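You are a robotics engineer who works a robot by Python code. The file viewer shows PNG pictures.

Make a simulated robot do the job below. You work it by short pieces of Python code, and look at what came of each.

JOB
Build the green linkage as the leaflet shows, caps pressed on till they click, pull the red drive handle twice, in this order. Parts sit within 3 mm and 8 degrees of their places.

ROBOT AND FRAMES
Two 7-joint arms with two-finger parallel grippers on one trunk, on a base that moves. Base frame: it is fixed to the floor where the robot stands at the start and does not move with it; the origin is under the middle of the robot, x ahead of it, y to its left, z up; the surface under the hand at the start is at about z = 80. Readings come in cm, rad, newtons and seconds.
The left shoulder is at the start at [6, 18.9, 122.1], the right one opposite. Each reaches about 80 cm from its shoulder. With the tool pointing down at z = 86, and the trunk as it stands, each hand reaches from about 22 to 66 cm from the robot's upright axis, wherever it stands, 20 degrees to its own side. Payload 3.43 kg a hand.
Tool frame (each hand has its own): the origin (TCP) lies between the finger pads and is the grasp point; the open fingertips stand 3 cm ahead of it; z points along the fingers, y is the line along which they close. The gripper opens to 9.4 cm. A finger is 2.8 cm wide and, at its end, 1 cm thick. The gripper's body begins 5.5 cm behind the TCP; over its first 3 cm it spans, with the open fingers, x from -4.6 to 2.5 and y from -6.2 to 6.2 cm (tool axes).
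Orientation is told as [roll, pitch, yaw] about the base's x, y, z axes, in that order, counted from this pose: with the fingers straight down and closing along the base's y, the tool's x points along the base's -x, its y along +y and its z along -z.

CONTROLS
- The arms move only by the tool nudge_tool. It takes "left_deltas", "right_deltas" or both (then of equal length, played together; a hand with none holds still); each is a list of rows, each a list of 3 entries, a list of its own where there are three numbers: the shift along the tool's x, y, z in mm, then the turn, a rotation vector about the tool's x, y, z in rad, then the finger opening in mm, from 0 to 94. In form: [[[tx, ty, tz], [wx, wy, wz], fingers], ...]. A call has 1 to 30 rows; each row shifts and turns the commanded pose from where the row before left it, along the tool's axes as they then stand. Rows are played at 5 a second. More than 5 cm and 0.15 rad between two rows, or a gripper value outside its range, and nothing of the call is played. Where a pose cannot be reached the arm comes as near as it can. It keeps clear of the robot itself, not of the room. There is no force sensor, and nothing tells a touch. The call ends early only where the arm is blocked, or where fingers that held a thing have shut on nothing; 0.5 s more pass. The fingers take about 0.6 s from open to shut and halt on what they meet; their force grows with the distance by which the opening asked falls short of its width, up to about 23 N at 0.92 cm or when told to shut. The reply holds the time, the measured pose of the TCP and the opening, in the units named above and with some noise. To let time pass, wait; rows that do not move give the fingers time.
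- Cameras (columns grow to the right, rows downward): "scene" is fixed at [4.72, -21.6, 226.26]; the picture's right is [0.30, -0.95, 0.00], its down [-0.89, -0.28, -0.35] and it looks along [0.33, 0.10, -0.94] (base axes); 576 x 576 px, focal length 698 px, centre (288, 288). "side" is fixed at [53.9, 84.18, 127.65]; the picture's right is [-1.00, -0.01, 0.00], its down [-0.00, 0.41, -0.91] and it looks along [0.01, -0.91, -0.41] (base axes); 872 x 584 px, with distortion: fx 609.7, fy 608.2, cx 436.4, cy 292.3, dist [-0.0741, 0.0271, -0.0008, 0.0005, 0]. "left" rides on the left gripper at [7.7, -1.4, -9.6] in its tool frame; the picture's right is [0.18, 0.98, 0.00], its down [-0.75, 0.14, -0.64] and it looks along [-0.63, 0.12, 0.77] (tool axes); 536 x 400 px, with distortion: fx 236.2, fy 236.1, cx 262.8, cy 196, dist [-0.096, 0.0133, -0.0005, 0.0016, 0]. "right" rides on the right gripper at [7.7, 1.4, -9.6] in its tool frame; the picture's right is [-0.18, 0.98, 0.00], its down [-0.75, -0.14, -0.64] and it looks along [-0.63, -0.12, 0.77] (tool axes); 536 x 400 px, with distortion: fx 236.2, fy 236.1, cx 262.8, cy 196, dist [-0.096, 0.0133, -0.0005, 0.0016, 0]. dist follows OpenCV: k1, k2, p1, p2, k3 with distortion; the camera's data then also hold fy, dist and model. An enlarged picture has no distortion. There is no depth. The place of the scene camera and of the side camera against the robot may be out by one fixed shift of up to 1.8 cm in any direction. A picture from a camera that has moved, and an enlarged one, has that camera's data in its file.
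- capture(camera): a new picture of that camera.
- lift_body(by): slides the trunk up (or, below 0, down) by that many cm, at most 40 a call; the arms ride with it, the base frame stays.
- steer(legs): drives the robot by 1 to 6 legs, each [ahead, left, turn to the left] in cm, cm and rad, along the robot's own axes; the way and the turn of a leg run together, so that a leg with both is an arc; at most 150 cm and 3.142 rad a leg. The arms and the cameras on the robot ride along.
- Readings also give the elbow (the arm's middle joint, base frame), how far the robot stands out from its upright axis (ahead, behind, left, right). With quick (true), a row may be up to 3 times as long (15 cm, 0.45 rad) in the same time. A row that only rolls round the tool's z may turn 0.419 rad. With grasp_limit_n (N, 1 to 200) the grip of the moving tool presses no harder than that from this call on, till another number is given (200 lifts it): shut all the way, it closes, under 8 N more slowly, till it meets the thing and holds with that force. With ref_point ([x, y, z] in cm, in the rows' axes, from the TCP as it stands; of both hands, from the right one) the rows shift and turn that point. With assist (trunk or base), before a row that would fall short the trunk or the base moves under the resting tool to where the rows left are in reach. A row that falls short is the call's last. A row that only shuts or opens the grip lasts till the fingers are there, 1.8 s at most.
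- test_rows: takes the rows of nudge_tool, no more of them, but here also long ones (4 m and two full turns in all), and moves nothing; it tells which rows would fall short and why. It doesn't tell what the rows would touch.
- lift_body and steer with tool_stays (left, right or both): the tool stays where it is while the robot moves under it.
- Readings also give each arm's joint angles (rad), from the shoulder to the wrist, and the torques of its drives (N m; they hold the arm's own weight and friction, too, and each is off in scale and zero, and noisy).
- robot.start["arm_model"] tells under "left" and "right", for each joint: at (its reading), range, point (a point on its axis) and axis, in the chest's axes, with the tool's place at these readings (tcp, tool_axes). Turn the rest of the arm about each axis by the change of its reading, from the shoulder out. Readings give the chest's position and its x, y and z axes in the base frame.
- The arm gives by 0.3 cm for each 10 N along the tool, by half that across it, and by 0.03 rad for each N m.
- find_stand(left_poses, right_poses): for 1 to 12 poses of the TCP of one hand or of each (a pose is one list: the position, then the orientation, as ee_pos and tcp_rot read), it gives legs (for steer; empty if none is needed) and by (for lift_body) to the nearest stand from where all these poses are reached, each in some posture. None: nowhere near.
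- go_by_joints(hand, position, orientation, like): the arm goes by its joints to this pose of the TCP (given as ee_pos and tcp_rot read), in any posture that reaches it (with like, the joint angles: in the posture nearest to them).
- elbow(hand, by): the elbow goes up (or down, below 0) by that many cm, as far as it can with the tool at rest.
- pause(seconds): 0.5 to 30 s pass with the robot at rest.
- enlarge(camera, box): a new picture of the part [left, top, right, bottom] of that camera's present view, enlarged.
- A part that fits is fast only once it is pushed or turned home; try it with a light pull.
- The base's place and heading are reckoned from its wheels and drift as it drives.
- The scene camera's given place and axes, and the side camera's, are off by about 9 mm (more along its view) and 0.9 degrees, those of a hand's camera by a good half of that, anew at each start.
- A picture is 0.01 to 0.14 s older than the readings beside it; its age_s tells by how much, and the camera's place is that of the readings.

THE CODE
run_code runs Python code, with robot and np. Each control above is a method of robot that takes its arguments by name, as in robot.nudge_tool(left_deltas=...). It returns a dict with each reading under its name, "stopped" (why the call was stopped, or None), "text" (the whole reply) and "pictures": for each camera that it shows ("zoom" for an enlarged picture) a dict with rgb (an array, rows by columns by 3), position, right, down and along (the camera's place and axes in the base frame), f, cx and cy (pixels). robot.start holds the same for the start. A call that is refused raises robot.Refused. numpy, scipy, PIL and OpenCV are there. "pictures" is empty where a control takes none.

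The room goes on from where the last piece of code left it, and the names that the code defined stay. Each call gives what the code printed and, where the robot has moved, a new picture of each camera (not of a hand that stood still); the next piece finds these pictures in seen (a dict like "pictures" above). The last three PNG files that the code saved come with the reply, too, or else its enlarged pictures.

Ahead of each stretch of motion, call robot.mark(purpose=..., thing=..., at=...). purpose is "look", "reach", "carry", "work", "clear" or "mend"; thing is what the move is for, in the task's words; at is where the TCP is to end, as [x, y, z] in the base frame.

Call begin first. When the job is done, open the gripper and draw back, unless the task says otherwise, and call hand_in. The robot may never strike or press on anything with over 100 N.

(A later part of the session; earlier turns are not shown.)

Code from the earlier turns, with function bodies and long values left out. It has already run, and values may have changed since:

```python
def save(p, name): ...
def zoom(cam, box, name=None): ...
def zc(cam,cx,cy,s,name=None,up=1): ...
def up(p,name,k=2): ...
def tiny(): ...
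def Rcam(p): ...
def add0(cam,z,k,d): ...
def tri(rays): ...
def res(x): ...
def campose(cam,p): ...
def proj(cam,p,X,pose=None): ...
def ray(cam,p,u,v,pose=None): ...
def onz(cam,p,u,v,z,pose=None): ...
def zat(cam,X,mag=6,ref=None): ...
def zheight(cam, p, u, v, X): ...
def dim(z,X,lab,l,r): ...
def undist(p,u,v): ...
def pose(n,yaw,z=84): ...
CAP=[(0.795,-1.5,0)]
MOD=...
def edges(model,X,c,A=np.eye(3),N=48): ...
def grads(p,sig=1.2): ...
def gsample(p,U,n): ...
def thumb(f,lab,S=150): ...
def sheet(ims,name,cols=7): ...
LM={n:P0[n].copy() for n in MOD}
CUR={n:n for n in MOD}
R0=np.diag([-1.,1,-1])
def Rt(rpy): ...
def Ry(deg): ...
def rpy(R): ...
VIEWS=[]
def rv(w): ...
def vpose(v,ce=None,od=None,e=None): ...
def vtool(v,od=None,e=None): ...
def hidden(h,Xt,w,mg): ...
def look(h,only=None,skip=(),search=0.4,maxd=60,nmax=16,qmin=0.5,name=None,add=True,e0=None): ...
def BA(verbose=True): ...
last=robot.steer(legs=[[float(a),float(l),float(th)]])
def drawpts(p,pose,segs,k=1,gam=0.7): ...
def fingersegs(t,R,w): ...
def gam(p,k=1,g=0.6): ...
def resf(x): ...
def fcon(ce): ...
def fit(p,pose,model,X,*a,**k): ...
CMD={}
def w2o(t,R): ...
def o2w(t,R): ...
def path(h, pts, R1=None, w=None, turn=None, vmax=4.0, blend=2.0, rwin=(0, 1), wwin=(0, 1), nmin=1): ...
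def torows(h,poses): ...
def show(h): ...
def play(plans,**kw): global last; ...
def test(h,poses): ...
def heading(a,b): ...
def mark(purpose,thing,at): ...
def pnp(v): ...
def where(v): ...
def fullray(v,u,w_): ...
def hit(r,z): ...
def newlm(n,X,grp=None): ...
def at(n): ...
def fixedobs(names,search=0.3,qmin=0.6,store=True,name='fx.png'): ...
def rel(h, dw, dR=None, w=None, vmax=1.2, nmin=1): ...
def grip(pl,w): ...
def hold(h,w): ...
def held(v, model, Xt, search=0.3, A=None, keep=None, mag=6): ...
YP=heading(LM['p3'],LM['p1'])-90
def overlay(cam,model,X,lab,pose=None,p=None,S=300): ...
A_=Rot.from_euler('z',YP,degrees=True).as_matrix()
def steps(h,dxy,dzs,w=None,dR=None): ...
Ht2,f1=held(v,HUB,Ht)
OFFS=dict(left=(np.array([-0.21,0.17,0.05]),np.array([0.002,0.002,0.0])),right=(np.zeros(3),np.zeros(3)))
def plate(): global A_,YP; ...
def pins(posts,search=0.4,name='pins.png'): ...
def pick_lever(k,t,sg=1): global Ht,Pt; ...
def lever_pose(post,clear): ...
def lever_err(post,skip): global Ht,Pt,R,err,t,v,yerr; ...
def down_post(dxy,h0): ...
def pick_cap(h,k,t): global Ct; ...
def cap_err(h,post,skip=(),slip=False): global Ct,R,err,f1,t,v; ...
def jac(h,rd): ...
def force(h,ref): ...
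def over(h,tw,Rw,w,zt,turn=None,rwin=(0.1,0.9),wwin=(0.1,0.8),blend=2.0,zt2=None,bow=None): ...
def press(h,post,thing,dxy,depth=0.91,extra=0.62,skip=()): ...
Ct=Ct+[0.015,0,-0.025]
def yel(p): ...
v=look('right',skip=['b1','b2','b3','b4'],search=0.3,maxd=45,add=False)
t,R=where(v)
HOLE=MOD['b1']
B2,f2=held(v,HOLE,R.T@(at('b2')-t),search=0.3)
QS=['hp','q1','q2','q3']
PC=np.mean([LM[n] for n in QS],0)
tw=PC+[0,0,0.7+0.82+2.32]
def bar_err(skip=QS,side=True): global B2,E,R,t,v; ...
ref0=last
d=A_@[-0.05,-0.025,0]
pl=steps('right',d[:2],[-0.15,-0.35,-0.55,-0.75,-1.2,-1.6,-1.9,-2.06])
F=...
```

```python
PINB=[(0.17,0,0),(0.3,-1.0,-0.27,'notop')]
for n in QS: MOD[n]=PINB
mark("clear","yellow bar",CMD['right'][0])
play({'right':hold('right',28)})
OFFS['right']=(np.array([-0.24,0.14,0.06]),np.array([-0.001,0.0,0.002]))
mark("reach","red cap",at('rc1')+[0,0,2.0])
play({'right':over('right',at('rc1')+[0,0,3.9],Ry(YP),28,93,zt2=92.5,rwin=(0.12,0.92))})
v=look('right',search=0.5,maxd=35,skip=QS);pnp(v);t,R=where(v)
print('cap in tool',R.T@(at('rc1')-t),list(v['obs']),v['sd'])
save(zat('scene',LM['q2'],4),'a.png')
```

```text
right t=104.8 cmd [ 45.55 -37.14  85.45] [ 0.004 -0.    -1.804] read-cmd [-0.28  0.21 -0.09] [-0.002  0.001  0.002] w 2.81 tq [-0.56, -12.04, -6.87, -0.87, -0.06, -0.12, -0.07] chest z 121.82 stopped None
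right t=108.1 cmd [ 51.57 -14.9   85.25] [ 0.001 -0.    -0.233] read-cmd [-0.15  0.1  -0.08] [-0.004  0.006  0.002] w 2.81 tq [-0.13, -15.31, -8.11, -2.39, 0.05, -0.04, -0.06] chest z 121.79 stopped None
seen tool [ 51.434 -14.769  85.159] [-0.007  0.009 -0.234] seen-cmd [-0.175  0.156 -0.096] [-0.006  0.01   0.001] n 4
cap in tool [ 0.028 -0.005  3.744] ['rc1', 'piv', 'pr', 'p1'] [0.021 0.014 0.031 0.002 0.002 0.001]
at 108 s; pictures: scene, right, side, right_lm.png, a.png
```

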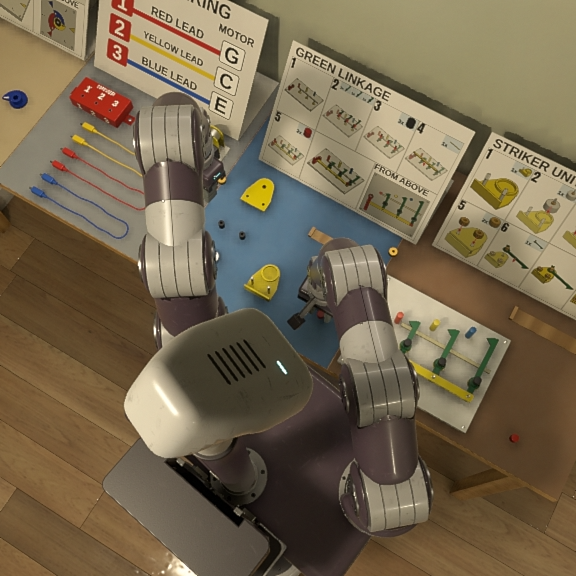

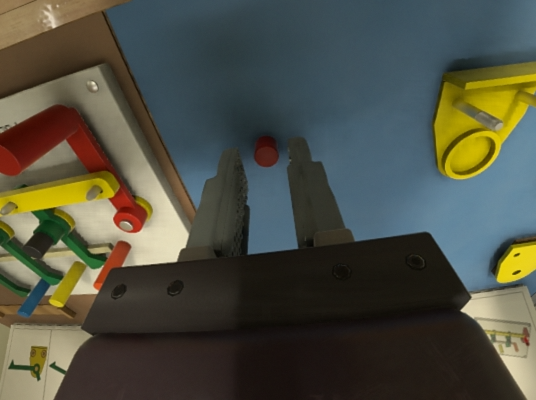

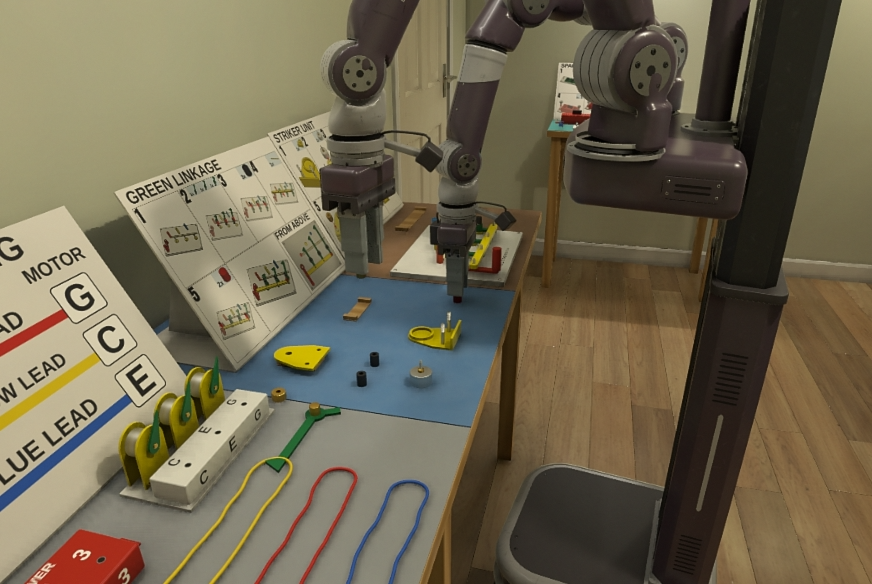

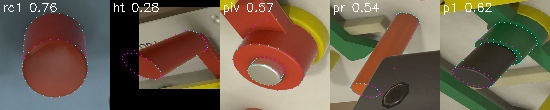

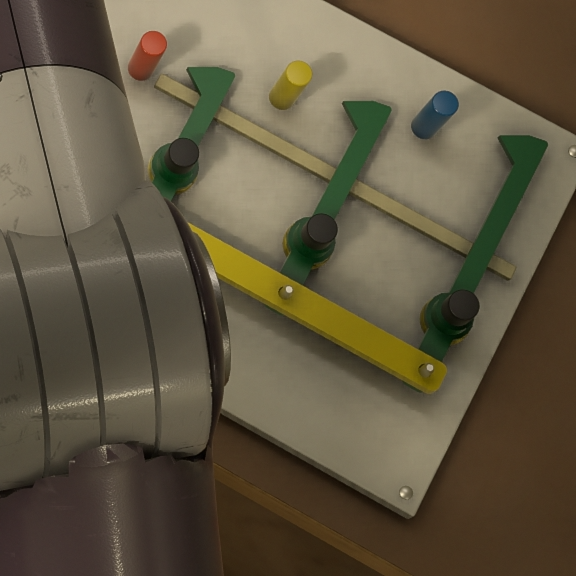

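```python
VIEWS.pop();v=look('right',search=0.2,maxd=40,e0=v['e'],skip=['pr','ht'],name='c.png');BA();plate();t,R=where(v);print('cap in tool',R.T@(at('rc1')-t),list(v['obs']))
def pick_cap(h,k,t,skip=()):
    global Ct
    play({h:grip(rel(h,at(k)+[0,0,1.95]-t,vmax=0.9),0)},grasp_limit_n=200)
    v=look(h,skip=[k]+list(skip),search=0.3,maxd=40,add=False)
    if len(v['obs']): pnp(v)
    t,R=where(v);Ct,f1=held(v,CAP,R.T@(at(k)-t))
    print('cap',Ct,f1['s'],f1['q'],'was',R.T@(at(k)-t))
    assert 1.3<last[h+'_gripper_width']<1.7 and f1['q']>0.35
    del CUR[k]
pick_cap('right','rc1',t,skip=['pr','ht'])
OFFS['right']=(np.array([-0.25,0.15,0.02]),np.array([-0.001,0.0,0.002]))
tw=LM['hp']+[0,0,0.55+1.5]-Ry(YP)@Ct
mark("carry","red cap",tw-[0,0,1.5])
play({'right':over('right',tw,Ry(YP),0,90.5,blend=1.5)})
cap_err('right','hp');sheet([thumb(f1,'cap',300),zat('side',LM['hp'],9)['rgb'][140:440,290:590]],'a.png')
```

```text
rms 0.48 outl []
left [-0.136 -0.387  0.387] [-0.098  1.909 -3.284] +- [0.016 0.022 0.021]
right [-0.196 -0.088  0.097] [ 1.818 -1.043  1.733] +- [0.026 0.031 0.024]
odo [0.017 0.073 0.013] [ 0.432  0.257 -2.983]
seen tool [ 51.425 -14.784  85.203] [-0.005  0.007 -0.233] seen-cmd [-0.156  0.146 -0.051] [-0.004  0.008  0.004] n 5
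cap in tool [ 0.038 -0.019  3.783] ['rc1', 'hp', 'piv', 'p1', 'y3']
right t=109.7 cmd [ 51.5  -14.92  83.42] [ 0.001 -0.    -0.233] read-cmd [-0.43  0.15 -0.13] [ 0.001  0.001 -0.001] w 1.51 tq [-0.41, -14.91, -8.25, -2.45, -0.05, 0.01, -0.05] chest z 121.79 stopped None
seen tool [ 51.249 -14.839  83.388] [ 0.001  0.001 -0.234] seen-cmd [-0.263  0.111 -0.035] [0.    0.    0.002] n 3
cap [-0.118 -0.037  1.967] 0.0028689230555570336 0.717391304347826 was [-0.097  0.057  1.967]
right t=111.6 cmd [ 48.11 -25.42  88.26] [ 0.001 -0.    -0.233] read-cmd [-0.35  0.1  -0.01] [ 0.001  0.001 -0.001] w 1.51 tq [-0.11, -12.07, -7.48, -2.11, -0.01, -0.08, -0.06] chest z 121.78 stopped None
seen tool [ 47.771 -25.272  88.475] [ 0.007  0.002 -0.233] seen-cmd [-0.323  0.171  0.213] [0.006 0.    0.004] n 6
cap in tool [-0.114 -0.034  1.967] s -0.004 q 0.60 res 4.9 cap bottom - tip [-0.076  0.051  0.743]
at 112 s; pictures: scene, right, side, c.png, right_lm.png, a.png
```

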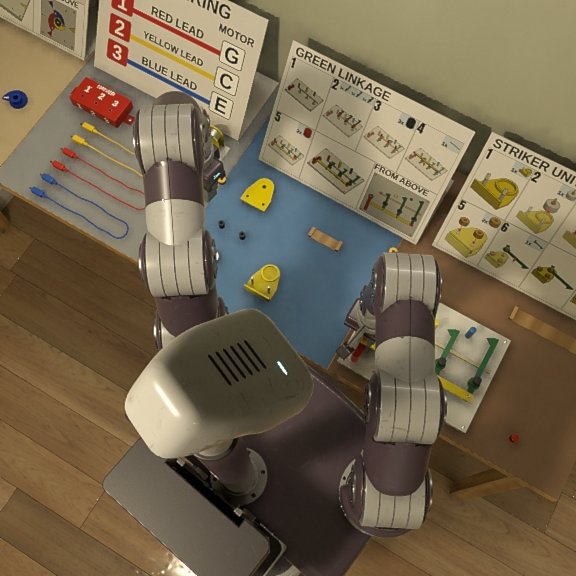

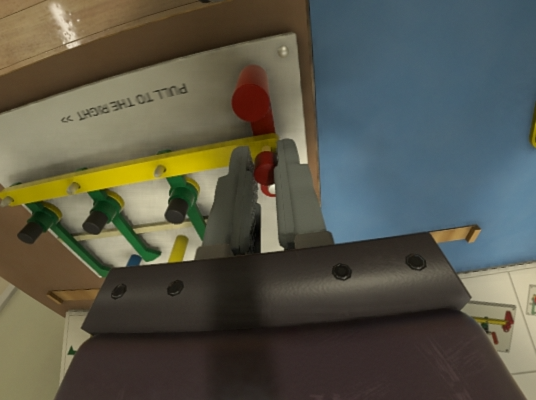

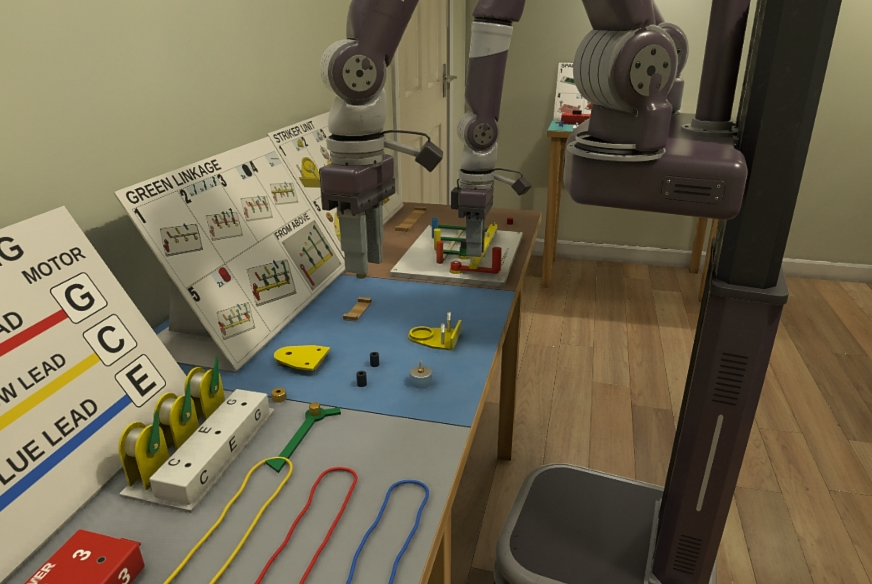

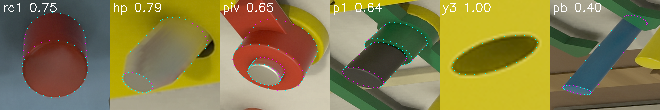

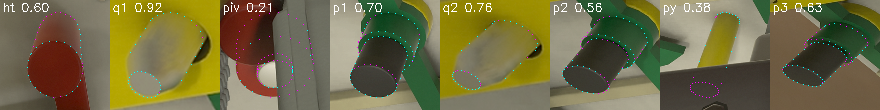

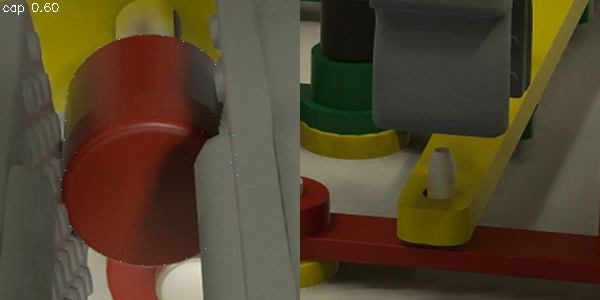

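```python
print(dict(zip(v['obs'],v['res'].round(1).tolist())),v['e'])
fixedobs(['hp','q2','q3','ht'],search=0.15,store=False)
for drop in (['q1','q2'],['p1','p2','p3']):
    v2=dict(v);v2['obs']={k:o for k,o in v['obs'].items() if k not in drop};pnp(v2);t2,R2=vtool(v2);print('\n',drop,t2+R2@(Ct+[0,0,1.5])-LM['hp'],v2['res'].round(1).tolist(),v2['sd'])
p=zat('side',LM['hp']+[0,0,1],14);a=drawpts(p,campose('side',p),fingersegs(t,R,1.67))[90:486,240:640]
pose=vpose(v);u=proj(0,v['ref'],LM['hp'],pose);p=zoom('right',[u[0]-30,u[1]-22,u[0]+30,u[1]+23])
th=np.linspace(0,2*np.pi,40);b=drawpts(p,pose,[LM['hp']+np.c_[.3*np.cos(th),.3*np.sin(th),th*0-1.02]])
save(np.hstack([a,b]),'a.png')
```

```text
{'ht': [0.5, -0.2], 'q1': [-0.5, -0.7], 'p1': [0.5, -0.1], 'q2': [-1.1, 1.8], 'p2': [-1.0, 1.6], 'p3': [2.6, -4.9]} [-0.094  0.003  0.041  0.005  0.     0.002]
side hp q 0.92 [ 0.01 -0.01]; side q2 q 0.71 [-0.01 -0.  ]; side q3 q 0.71 [-0.02  0.02]; side ht q 0.79 [-0.01 -0.01]; scene hp q 0.41 [-0.11 -0.08]; scene q2 q 0.00 [ 0.12 -0.05]; scene q3 q 0.82 [ 0.03 -0.03]; scene ht q 0.74 [ 0.02 -0.  ]; 
 ['q1', 'q2'] [-0.058  0.044  0.723] [[0.1, -0.7], [0.2, 0.4], [-2.0, 3.1], [1.3, -2.6]] [0.02  0.016 0.051 0.002 0.002 0.001]

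 ['p1', 'p2', 'p3'] [-0.055  0.027  0.669] [[0.1, -0.0], [-0.4, -0.7], [0.3, 0.7]] [0.015 0.015 0.037 0.002 0.002 0.001]
at 112 s; pictures: fx.png, a.png
```

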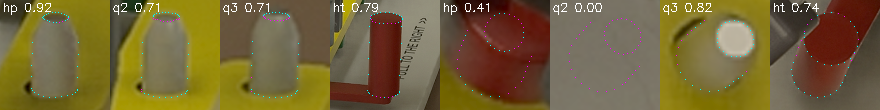

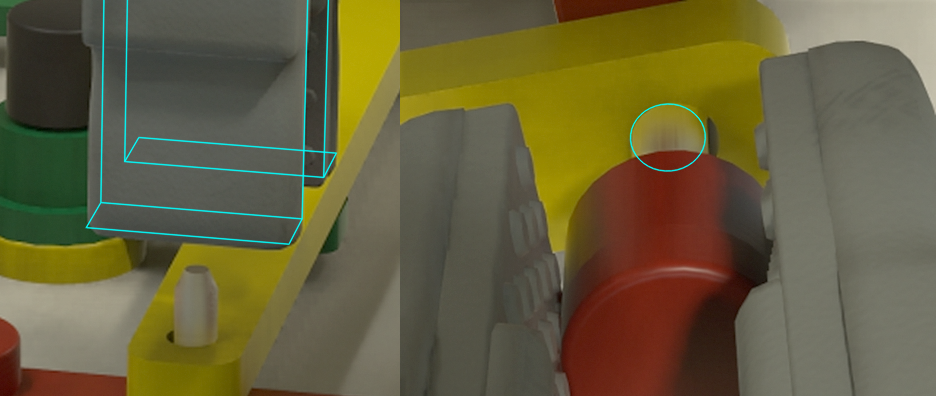

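```python
VIEWS.pop();err=np.array([-0.055,0.02,0.63])
press('right','hp','red cap',[0.045,-0.025],depth=0.98,extra=0.62,skip=['p3','p2','piv','py'])
```

```text
right t=113.2 cmd [ 48.16 -25.45  86.03] [ 0.001 -0.    -0.233] read-cmd [-0.4   0.25  0.52] [-0.001  0.001 -0.001] w 1.53 tq [-1.23, -8.99, -5.94, -2.78, 0.04, -0.96, -0.07] chest z 121.69 stopped None
force on hand [-2.7 -4.  14.3]
seen tool [ 47.856 -25.31   86.652] [-0.     0.002 -0.234] seen-cmd [-0.282  0.157  0.619] [-0.001  0.002  0.002] n 4
cap in tool [-0.114 -0.038  1.865] s 0.014 q 0.48 res 1.0 cap bottom - tip [ 0.003 -0.018 -0.979]
right t=114.2 cmd [ 48.16 -25.45  86.83] [ 0.001 -0.    -0.233] read-cmd [-0.4   0.25 -0.04] [-0.001  0.001 -0.001] w 1.5 tq [-1.16, -13.09, -7.93, -1.72, 0.01, 0.0, -0.05] chest z 121.67 stopped None
force on hand [ 1.2 -2.7 -3.2]
seen tool [ 47.868 -25.26   86.814] [ 0.     0.002 -0.235] seen-cmd [-0.27   0.207 -0.019] [-0.     0.002  0.001] n 4
cap in tool [-0.114 -0.037  1.83 ] s 0.013 q 0.58 res 1.6 cap bottom - tip [ 0.015  0.035 -0.782]
rose by 0.1976761946232557
at 114 s; pictures: scene, right, side, right_lm.png, a.png
```

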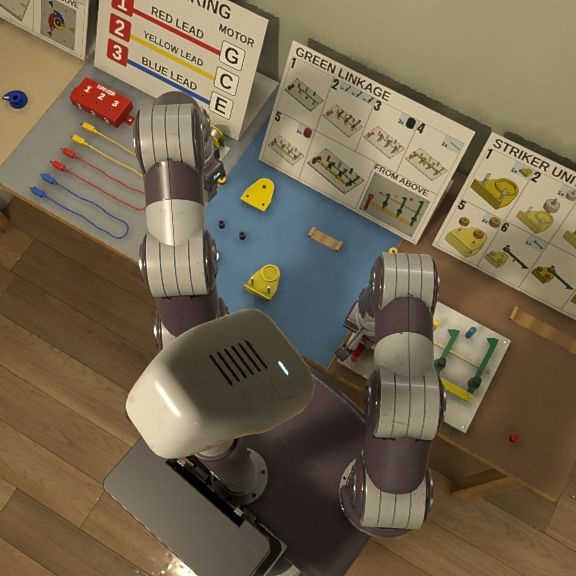

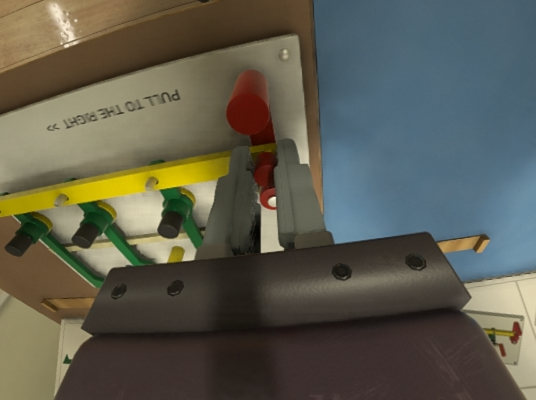

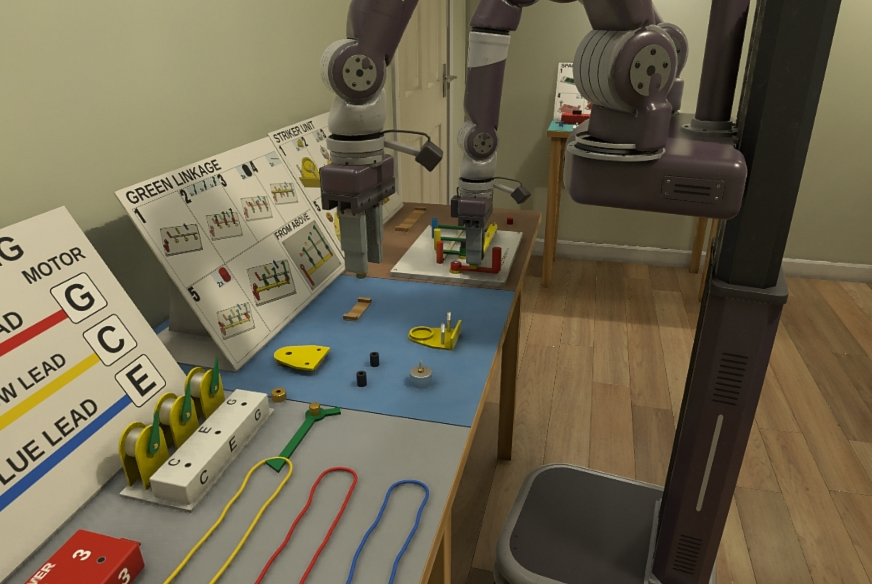

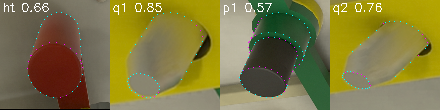

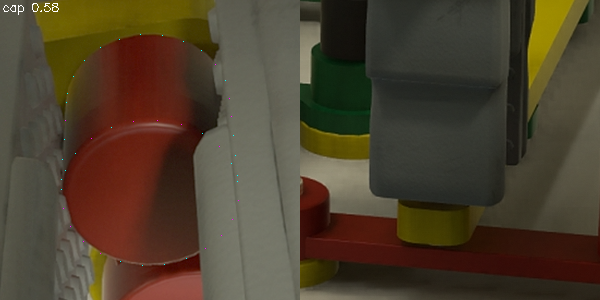

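```python
pose=vpose(v);u=proj(0,v['ref'],LM['hp'],pose);p=zoom('right',[u[0]-40,u[1]-30,u[0]+40,u[1]+30])
a=drawpts(p,pose,[]);
Xc=t+R@Ct
p2=zat('scene',Xc,14);b=drawpts(p2,campose('scene',p2),[Xc+np.c_[.79*np.cos(th),.79*np.sin(th),th*0]])[90:486,90:486]
save(np.hstack([a,b]),'a.png')
for ang in (-0.1,-0.05,0,0.05,0.1):
    C2,f=held(v,CAP,Ct,search=0.15,A=R@rv([0,ang,0])@R0);print(ang,C2,'q %.2f s %.3f'%(f['q'],f['s']))
p=zat('side',LM['hp'],14);save(drawpts(p,campose('side',p),fingersegs(t,R,1.67)),'b.png')
```

```text
-0.1 [-0.007 -0.07   1.83 ] q 0.42 s 0.005
-0.05 [-0.057 -0.051  1.83 ] q 0.39 s 0.002
0 [-0.115 -0.037  1.83 ] q 0.54 s 0.009
0.05 [-0.158 -0.033  1.83 ] q 0.52 s 0.003
0.1 [-0.195 -0.033  1.83 ] q 0.52 s -0.005
at 114 s; pictures: a.png, b.png
```

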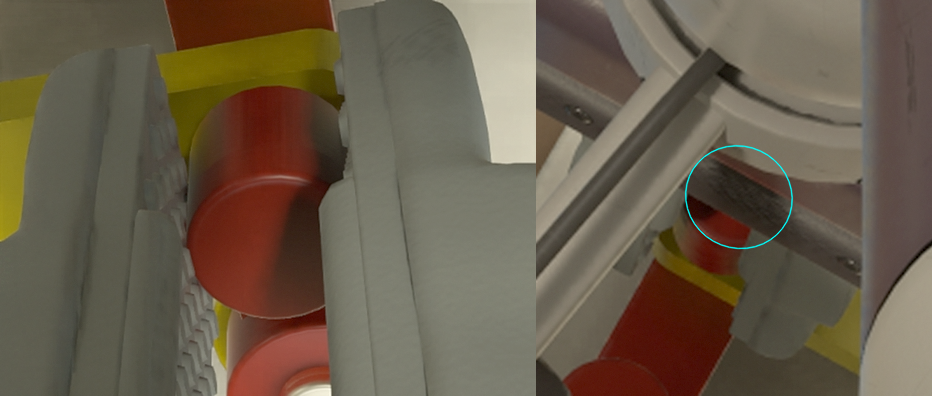

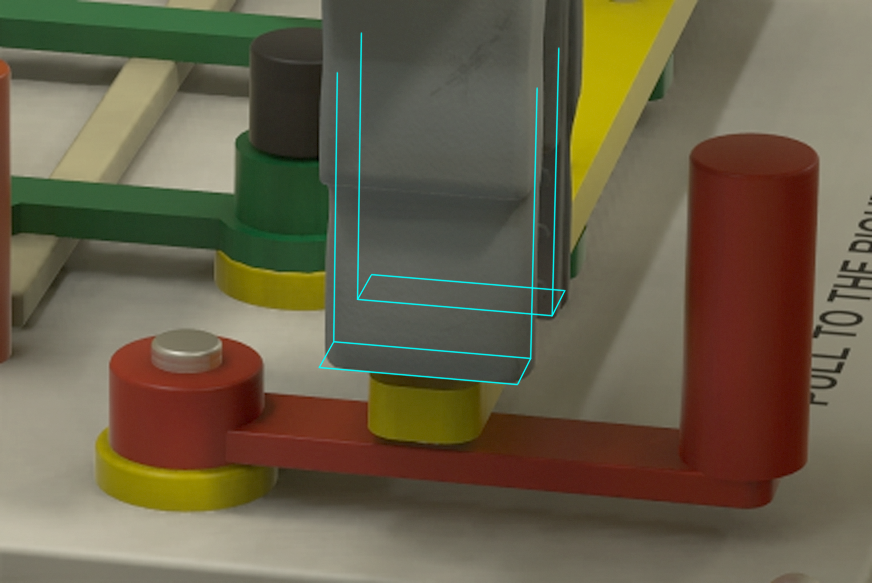

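```python
SK=['p3','p2','piv','py']
mark("mend","red cap",t+[0,0,1.5])
play({'right':steps('right',[0,0],[0.4,1.0,1.4,1.5])})
cap_err('right','hp',skip=SK);sheet([thumb(f1,'cap',300),zat('side',LM['hp'],9)['rgb'][140:440,290:590]],'a.png')
```

```text
right t=115.2 cmd [ 48.16 -25.45  88.33] [ 0.001 -0.    -0.233] read-cmd [-0.28  0.09  0.04] [ 0.001  0.001 -0.001] w 1.5 tq [-0.61, -12.66, -7.68, -1.77, -0.12, 0.05, -0.02] chest z 121.67 stopped None
seen tool [ 47.944 -25.296  88.361] [ 0.001  0.001 -0.234] seen-cmd [-0.194  0.171  0.029] [0.001 0.001 0.002] n 4
cap in tool [-0.104 -0.034  1.83 ] s 0.001 q 0.63 res 1.2 cap bottom - tip [0.085 0.009 0.766]
at 115 s; pictures: scene, right, side, right_lm.png, a.png
```

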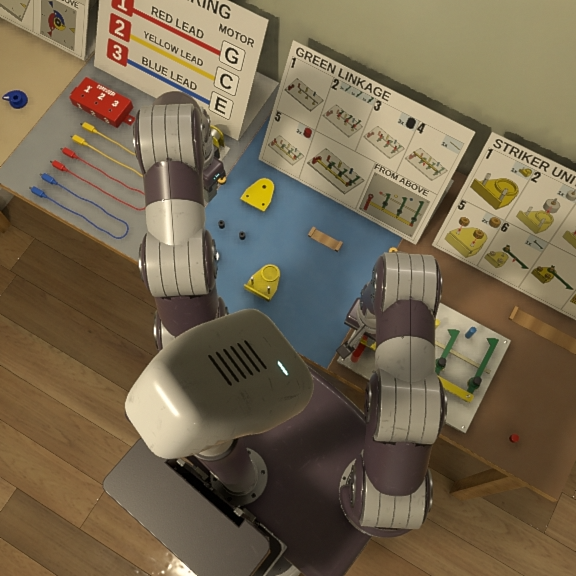

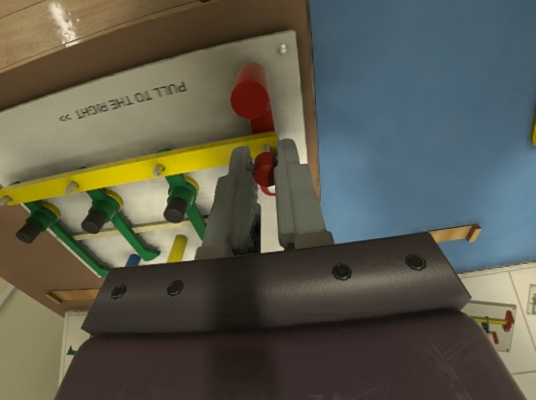

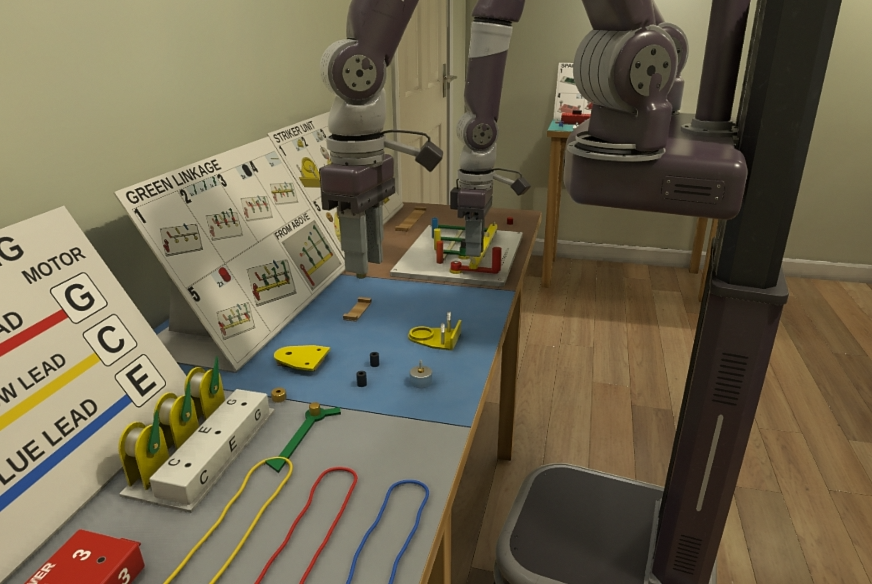

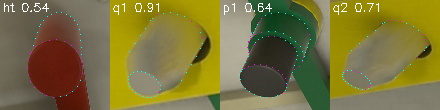

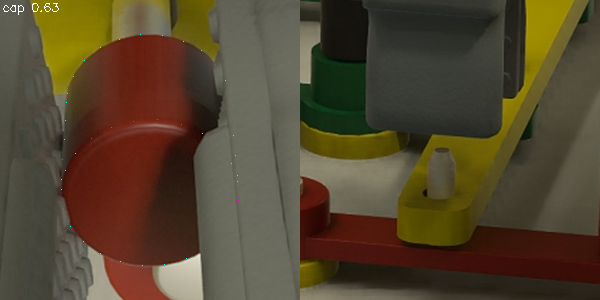

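```python
def press2(h,post,thing,dxy,depth=1.0,extra=0.8,skip=(),purpose="work",pull=0.22):
    ref=last;h0=err[2]
    mark(purpose,thing,t+[0,0,-h0-depth])
    e=-h0-depth-extra;c0=Ct[2];n0=t[2]-o2w(*CMD[h][:2])[0][2]
    play({h:steps(h,dxy,[-h0+0.2,-h0-0.08,-h0-0.35,-h0-0.7,-h0-1.05,e+0.35,e])})
    F=force(h,ref);cap_err(h,post,slip=True,skip=skip);z0=err[2];defl=t[2]-o2w(*CMD[h][:2])[0][2]-n0
    ims=[thumb(f1,'pressed',300)]
    if err[2]<-depth+0.1:
        play({h:steps(h,[0,0],[defl*0.6,defl+0.03,defl+pull])});force(h,ref);cap_err(h,post,slip=True,skip=skip);print('rose by',err[2]-z0)
    sheet(ims+[thumb(f1,'cap',300),zat('side',LM[post],9)['rgb'][140:440,290:590]],'a.png')
press2('right','hp','red cap',[-0.06,-0.01],skip=SK,purpose="mend")
```

```text
right t=116.9 cmd [ 48.1  -25.46  85.77] [ 0.001 -0.    -0.233] read-cmd [-0.31  0.21  0.6 ] [-0.001 -0.003  0.   ] w 1.56 tq [-1.88, -8.14, -4.55, -1.33, -0.06, -0.32, -0.01] chest z 121.74 stopped None
force on hand [-0.5 -4.  16.3]
seen tool [ 47.821 -25.293  86.394] [ 0.001 -0.003 -0.234] seen-cmd [-0.257  0.184  0.629] [-0.001 -0.003  0.002] n 4
cap in tool [-0.104 -0.038  1.588] s 0.020 q 0.60 res 1.2 cap bottom - tip [-0.026  0.002 -0.958]
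right t=117.8 cmd [ 48.1  -25.46  86.59] [ 0.001 -0.    -0.233] read-cmd [-0.26  0.16 -0.02] [-0.001 -0.001  0.   ] w 1.53 tq [-0.47, -12.35, -7.05, -1.24, -0.12, 0.34, -0.01] chest z 121.66 stopped None
force on hand [ 1.1  0.7 -0.3]
seen tool [ 47.78  -25.315  86.601] [ 0.002 -0.001 -0.234] seen-cmd [-0.298  0.162  0.015] [ 0.    -0.001  0.002] n 4
cap in tool [-0.104 -0.036  1.566] s -0.003 q 0.52 res 1.1 cap bottom - tip [-0.073 -0.014 -0.731]
rose by 0.22777552012425417
at 118 s; pictures: scene, right, side, right_lm.png, a.png
```

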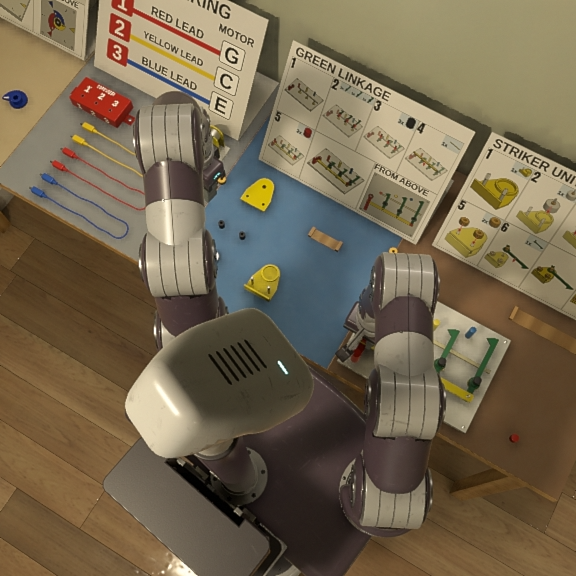

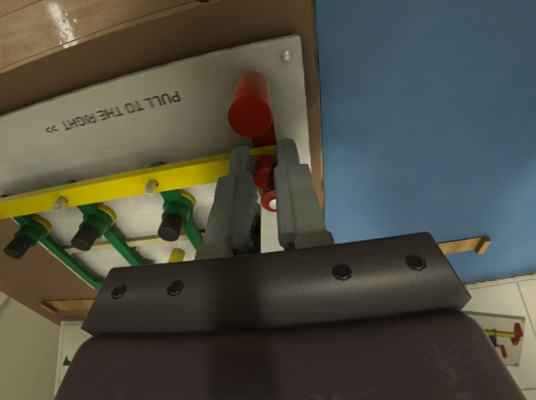

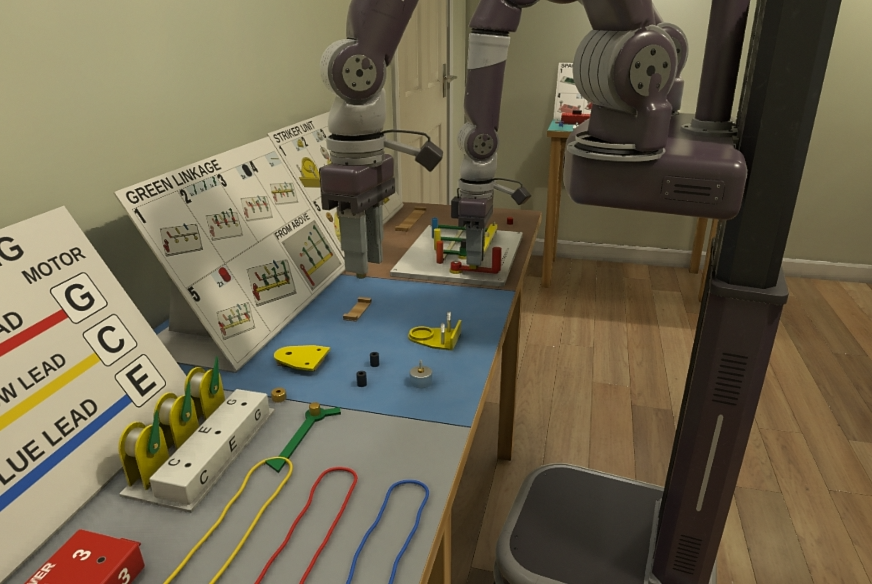

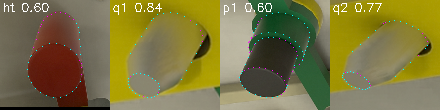

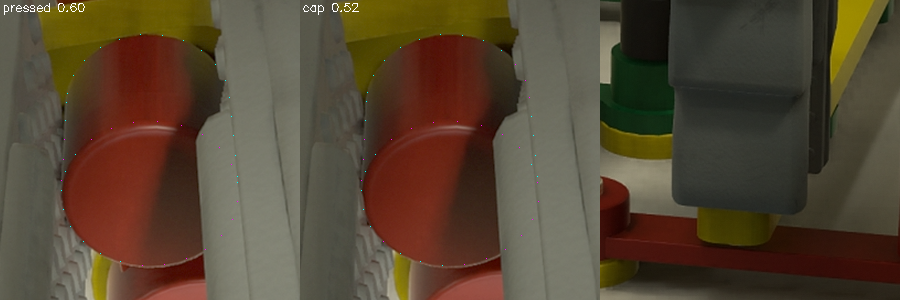

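```python
mark("mend","red cap",LM['hp']+[0,0,3.5])
d=LM['hp']+[0,0,4.3]-t
pl=hold('right',24)+steps('right',d[:2]*0.5,[d[2]*0.45],w=24)+steps('right',d[:2]*0.7,[d[2]*0.9,d[2]],w=24)
play({'right':grip(pl,0)})
def tip_err(post,skip):
    global v,t,R,err
    v=look('right',search=0.4,maxd=32,skip=[post]+list(skip),add=False);pnp(v);t,R=where(v)
    err=t+R@[0,0,3]-LM[post];print('tips - pin tip',err,'res',np.abs(v['res']).max())
tip_err('hp',SK);ref0=last
sheet([overlay('side',[(0.79,-1.0,0.5)],LM['hp'],'cap'),zat('side',LM['hp'],9)['rgb'][140:440,290:590]],'a.png')
```

```text
right t=119.6 cmd [ 48.22 -25.48  88.55] [ 0.001 -0.    -0.233] read-cmd [-0.36  0.23  0.06] [-0.002  0.002  0.001] w 0.0 tq [-0.4, -12.59, -7.61, -1.72, -0.05, 0.02, -0.07] chest z 121.67 stopped None
seen tool [ 47.906 -25.267  88.656] [ 0.     0.003 -0.235] seen-cmd [-0.29   0.239  0.106] [0.    0.003 0.001] n 4
tips - pin tip [-0.051  0.092  1.39 ] res 1.5184378494015767
cap shift [ 0.01  -0.192] s -0.014 q 0.75
at 120 s; pictures: scene, right, side, right_lm.png, a.png
```

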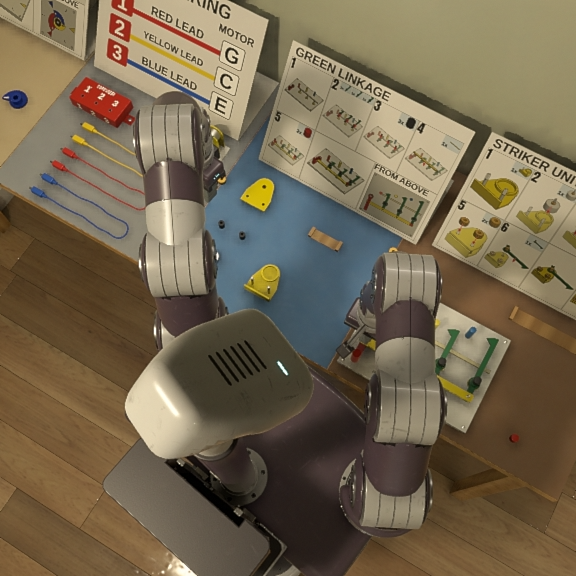

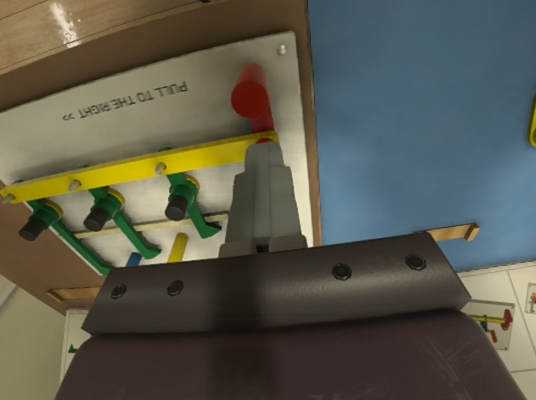

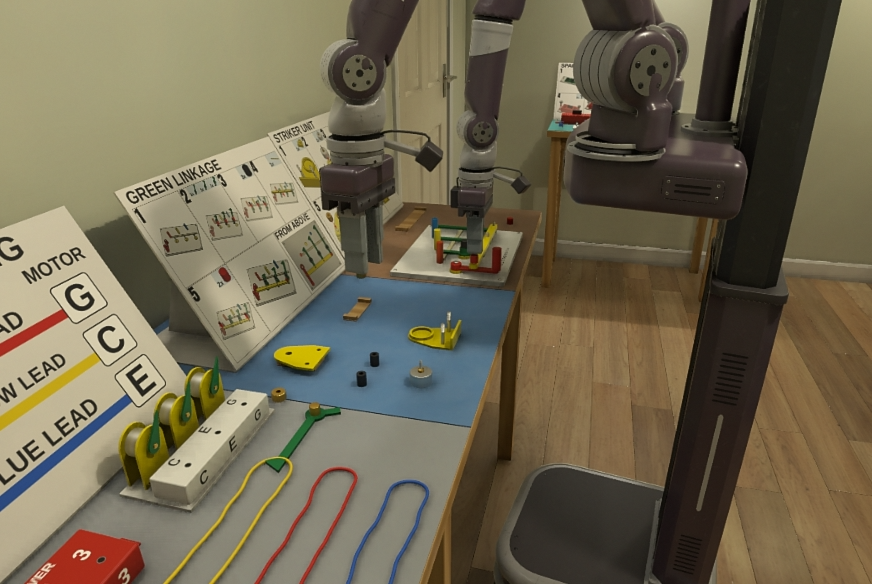

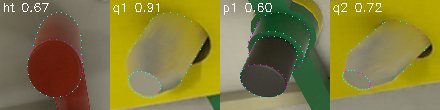

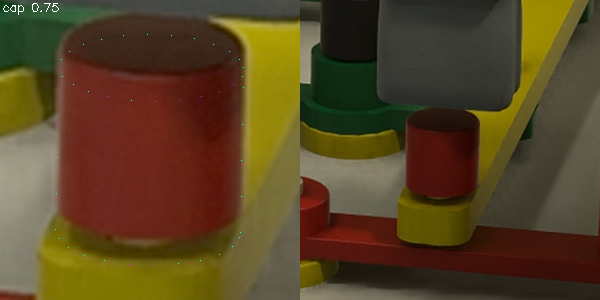

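```python
mark("work","red cap",LM['hp']+[0,0,3.5])
play({'right':steps('right',[0.03,-0.06],[-0.45,-0.8,-1.2,-1.6,-1.9,-2.04])})
force('right',ref0);tip_err('hp',SK);a=zat('side',LM['hp'],9)['rgb'][140:440,290:590]
play({'right':steps('right',[0,0],[0.7,1.4,1.85,2.0])})
tip_err('hp',SK)
sheet([a,overlay('side',[(0.79,-1.0,0.5)],LM['hp'],'cap'),zat('side',LM['hp'],9)['rgb'][140:440,290:590]],'a.png')
```

```text
right t=120.9 cmd [ 48.25 -25.54  86.51] [ 0.001 -0.    -0.233] read-cmd [-0.32  0.24  1.3 ] [-0.003 -0.005  0.001] w 0.0 tq [-1.42, 0.23, -0.12, -1.02, 0.0, -0.77, -0.03] chest z 121.66 stopped None
force on hand [-3.  -3.5 41.2]
seen tool [ 47.933 -25.334  87.92 ] [-0.001 -0.006 -0.235] seen-cmd [-0.293  0.232  1.41 ] [-0.003 -0.006  0.002] n 4
tips - pin tip [0.002 0.016 0.655] res 1.1992680222844252
right t=122.1 cmd [ 48.25 -25.54  88.51] [ 0.001 -0.    -0.233] read-cmd [-0.27  0.21  0.03] [-0.001  0.002  0.001] w 0.0 tq [-0.52, -12.09, -7.59, -1.86, -0.09, 0.06, -0.01] chest z 121.71 stopped None
seen tool [ 47.996 -25.354  88.562] [-0.     0.002 -0.234] seen-cmd [-0.231  0.212  0.053] [-0.001  0.002  0.002] n 4
tips - pin tip [0.041 0.002 1.297] res 1.088345292624171
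cap shift [-0.005 -0.075] s -0.015 q 0.67
at 122 s; pictures: scene, side, right_lm.png, a.png
```

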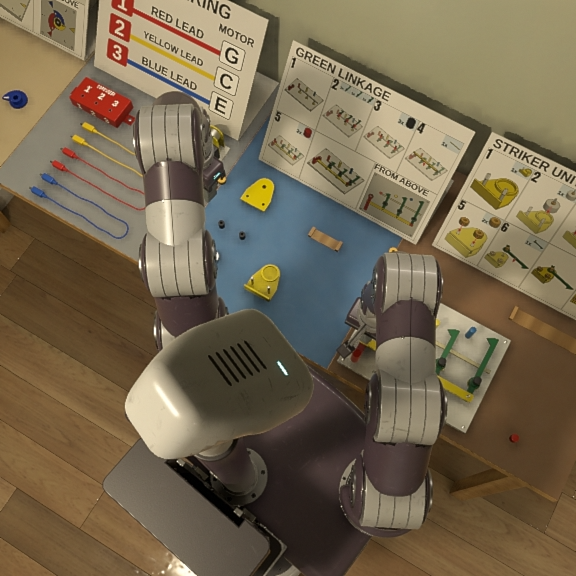

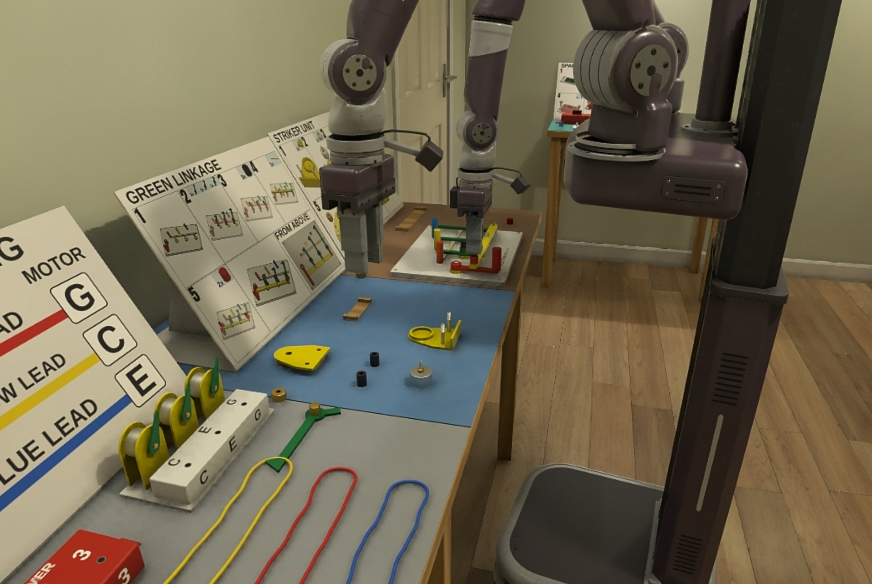

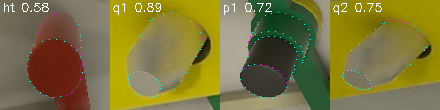

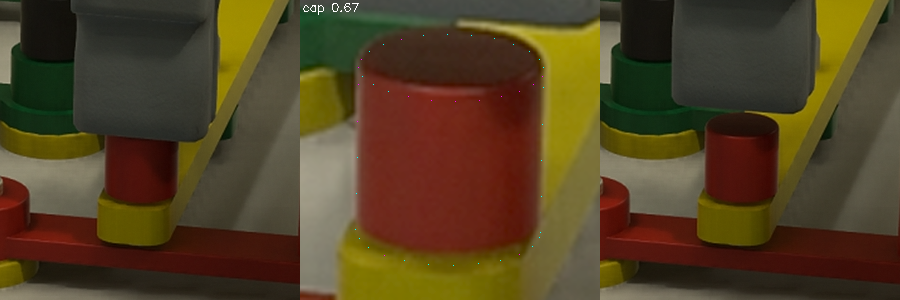

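```python
def pulltest(post,skip,pull=0.2):
    global Ct
    d=LM[post]+[0,0,0.58+2.0]-t
    mark("work","red cap",t+d)
    play({'right':grip(hold('right',25)+steps('right',d[:2]*0.7,[d[2]*0.45,d[2]*0.85,d[2]],w=25),0)})
    Ct=np.array([0,-0.035,2.0]);ref=last
    cap_err('right',post,skip=skip);z0=err[2];t0=t.copy();a=thumb(f1,'gripped',300)
    play({'right':steps('right',[0,0],[pull*0.6,pull])});force('right',ref)
    cap_err('right',post,skip=skip,slip=True);print('cap rose by',err[2]-z0,'hand rose by',t[2]-t0[2])
    sheet([a,thumb(f1,'pulled',300)],'a.png')
pulltest('hp',SK)
```

```text
right t=124.0 cmd [ 48.21 -25.55  86.79] [ 0.001 -0.    -0.233] read-cmd [-0.35  0.21 -0.  ] [-0.001  0.004  0.001] w 1.52 tq [0.37, -12.49, -6.9, -0.95, -0.14, 0.19, -0.07] chest z 121.66 stopped None
seen tool [ 47.97  -25.347  86.786] [-0.001  0.004 -0.234] seen-cmd [-0.224  0.22  -0.007] [-0.001  0.004  0.003] n 4
cap in tool [-0.004 -0.029  2.   ] s 0.008 q 0.61 res 0.9 cap bottom - tip [ 0.004 -0.02  -0.979]
right t=124.6 cmd [ 48.21 -25.55  86.99] [ 0.001 -0.    -0.233] read-cmd [-0.34  0.21 -0.2 ] [-0.004  0.004  0.001] w 1.52 tq [-0.49, -13.7, -8.27, -1.94, -0.19, -0.05, -0.01] chest z 121.71 stopped None
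force on hand [-0.6 -2.2 -3.1]
seen tool [ 47.978 -25.348  86.785] [-0.002  0.006 -0.234] seen-cmd [-0.216  0.219 -0.208] [-0.001  0.006  0.002] n 4
cap in tool [-0.004 -0.03   2.001] s 0.007 q 0.59 res 1.0 cap bottom - tip [ 0.005 -0.023 -0.982]
cap rose by -0.0025221961863337583 hand rose by -0.00132523930045636
at 125 s; pictures: scene, right, side, right_lm.png, a.png
```

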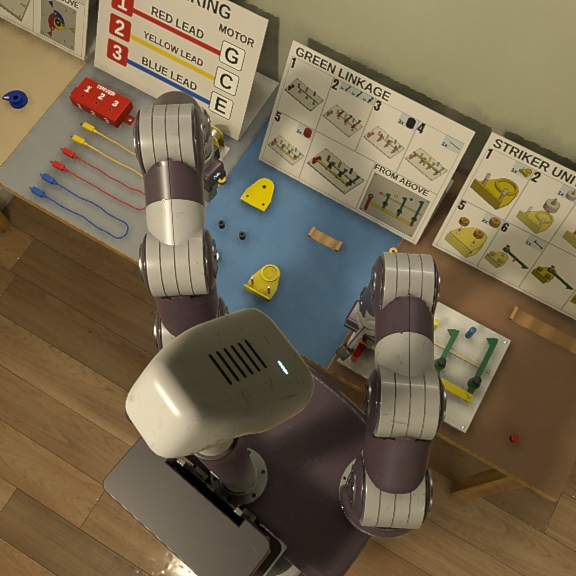

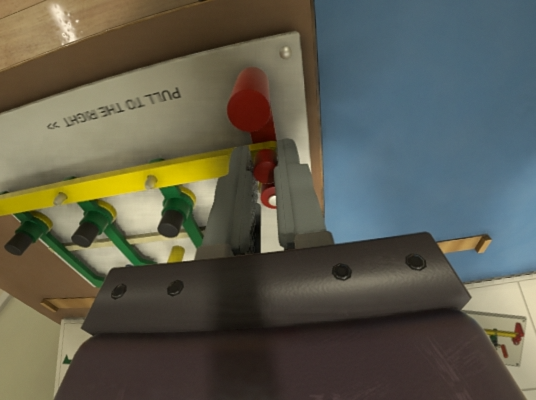

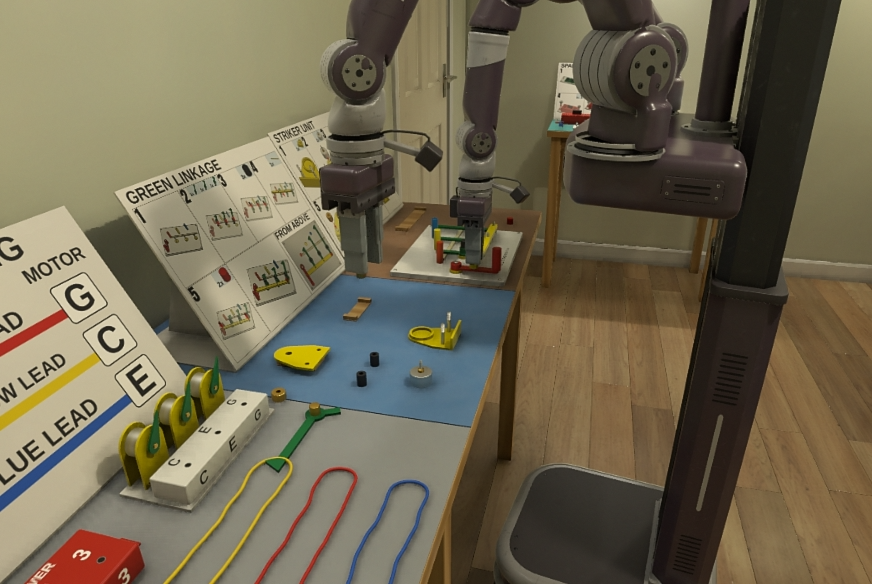

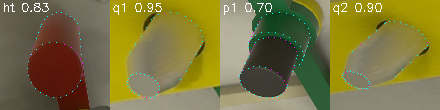

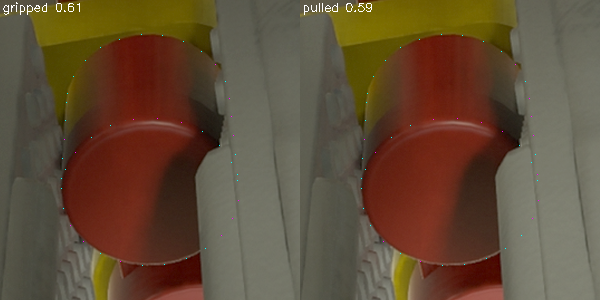

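```python
MOD['hp']=[(0.79,-0.91,0.57)]
mark("clear","red cap",CMD['right'][0])
play({'right':hold('right',27)})
OFFS['right']=(np.array([-0.26,0.2,0.03]),np.array([-0.001,0.002,0.002]))
mark("reach","red cap",at('rc2')+[0,0,2.0])
play({'right':over('right',at('rc2')+[0,0,3.9],Ry(YP),27,93,zt2=92)})
v=look('right',search=0.5,maxd=35);pnp(v);t,R=where(v)
print('cap in tool',R.T@(at('rc2')-t),dict(zip(v['obs'],v['res'].round(1).tolist())),v['sd'])
fixedobs(['hp','q1','q2','q3','p3'],search=0.15,store=False)
```

```text
right t=125.1 cmd [ 48.21 -25.55  86.99] [ 0.001 -0.    -0.233] read-cmd [-0.27  0.24 -0.09] [-0.004  0.004  0.001] w 2.73 tq [-0.44, -12.26, -7.61, -1.98, 0.03, 0.04, -0.09] chest z 121.72 stopped None
right t=128.4 cmd [ 37.84 -60.16  85.3 ] [ 0.001 -0.002 -0.233] read-cmd [-0.4   0.11 -0.08] [-0.     0.003  0.003] w 2.73 tq [-0.38, -13.15, -7.52, -1.7, -0.13, -0.08, -0.02] chest z 121.63 stopped None
seen tool [ 37.467 -60.009  85.22 ] [-0.     0.006 -0.232] seen-cmd [-0.249  0.139 -0.064] [0.    0.008 0.004] n 3
cap in tool [0.001 0.057 3.806] {'rc2': [-0.1, 0.7], 'q3': [9.3, 0.5], 'p3': [-1.9, -4.0]} [0.024 0.017 0.038 0.002 0.003 0.002]
side hp q 0.77 [-0.01  0.02]; side q1 q 0.73 [-0.01 -0.01]; side q2 q 0.73 [ 0.   -0.02]; side q3 q 0.73 [0. 0.]; side p3 q 0.62 [-0.02 -0.15]; scene hp q 0.70 [ 0.   -0.01]; scene q1 q 0.74 [ 0.02 -0.01]; scene q2 q 0.83 [0.02 0.01]; scene q3 q 0.79 [0.09 0.  ]; scene p3 q 0.61 [ 0.04 -0.05];
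at 128 s; pictures: scene, right, side, right_lm.png, fx.png
```

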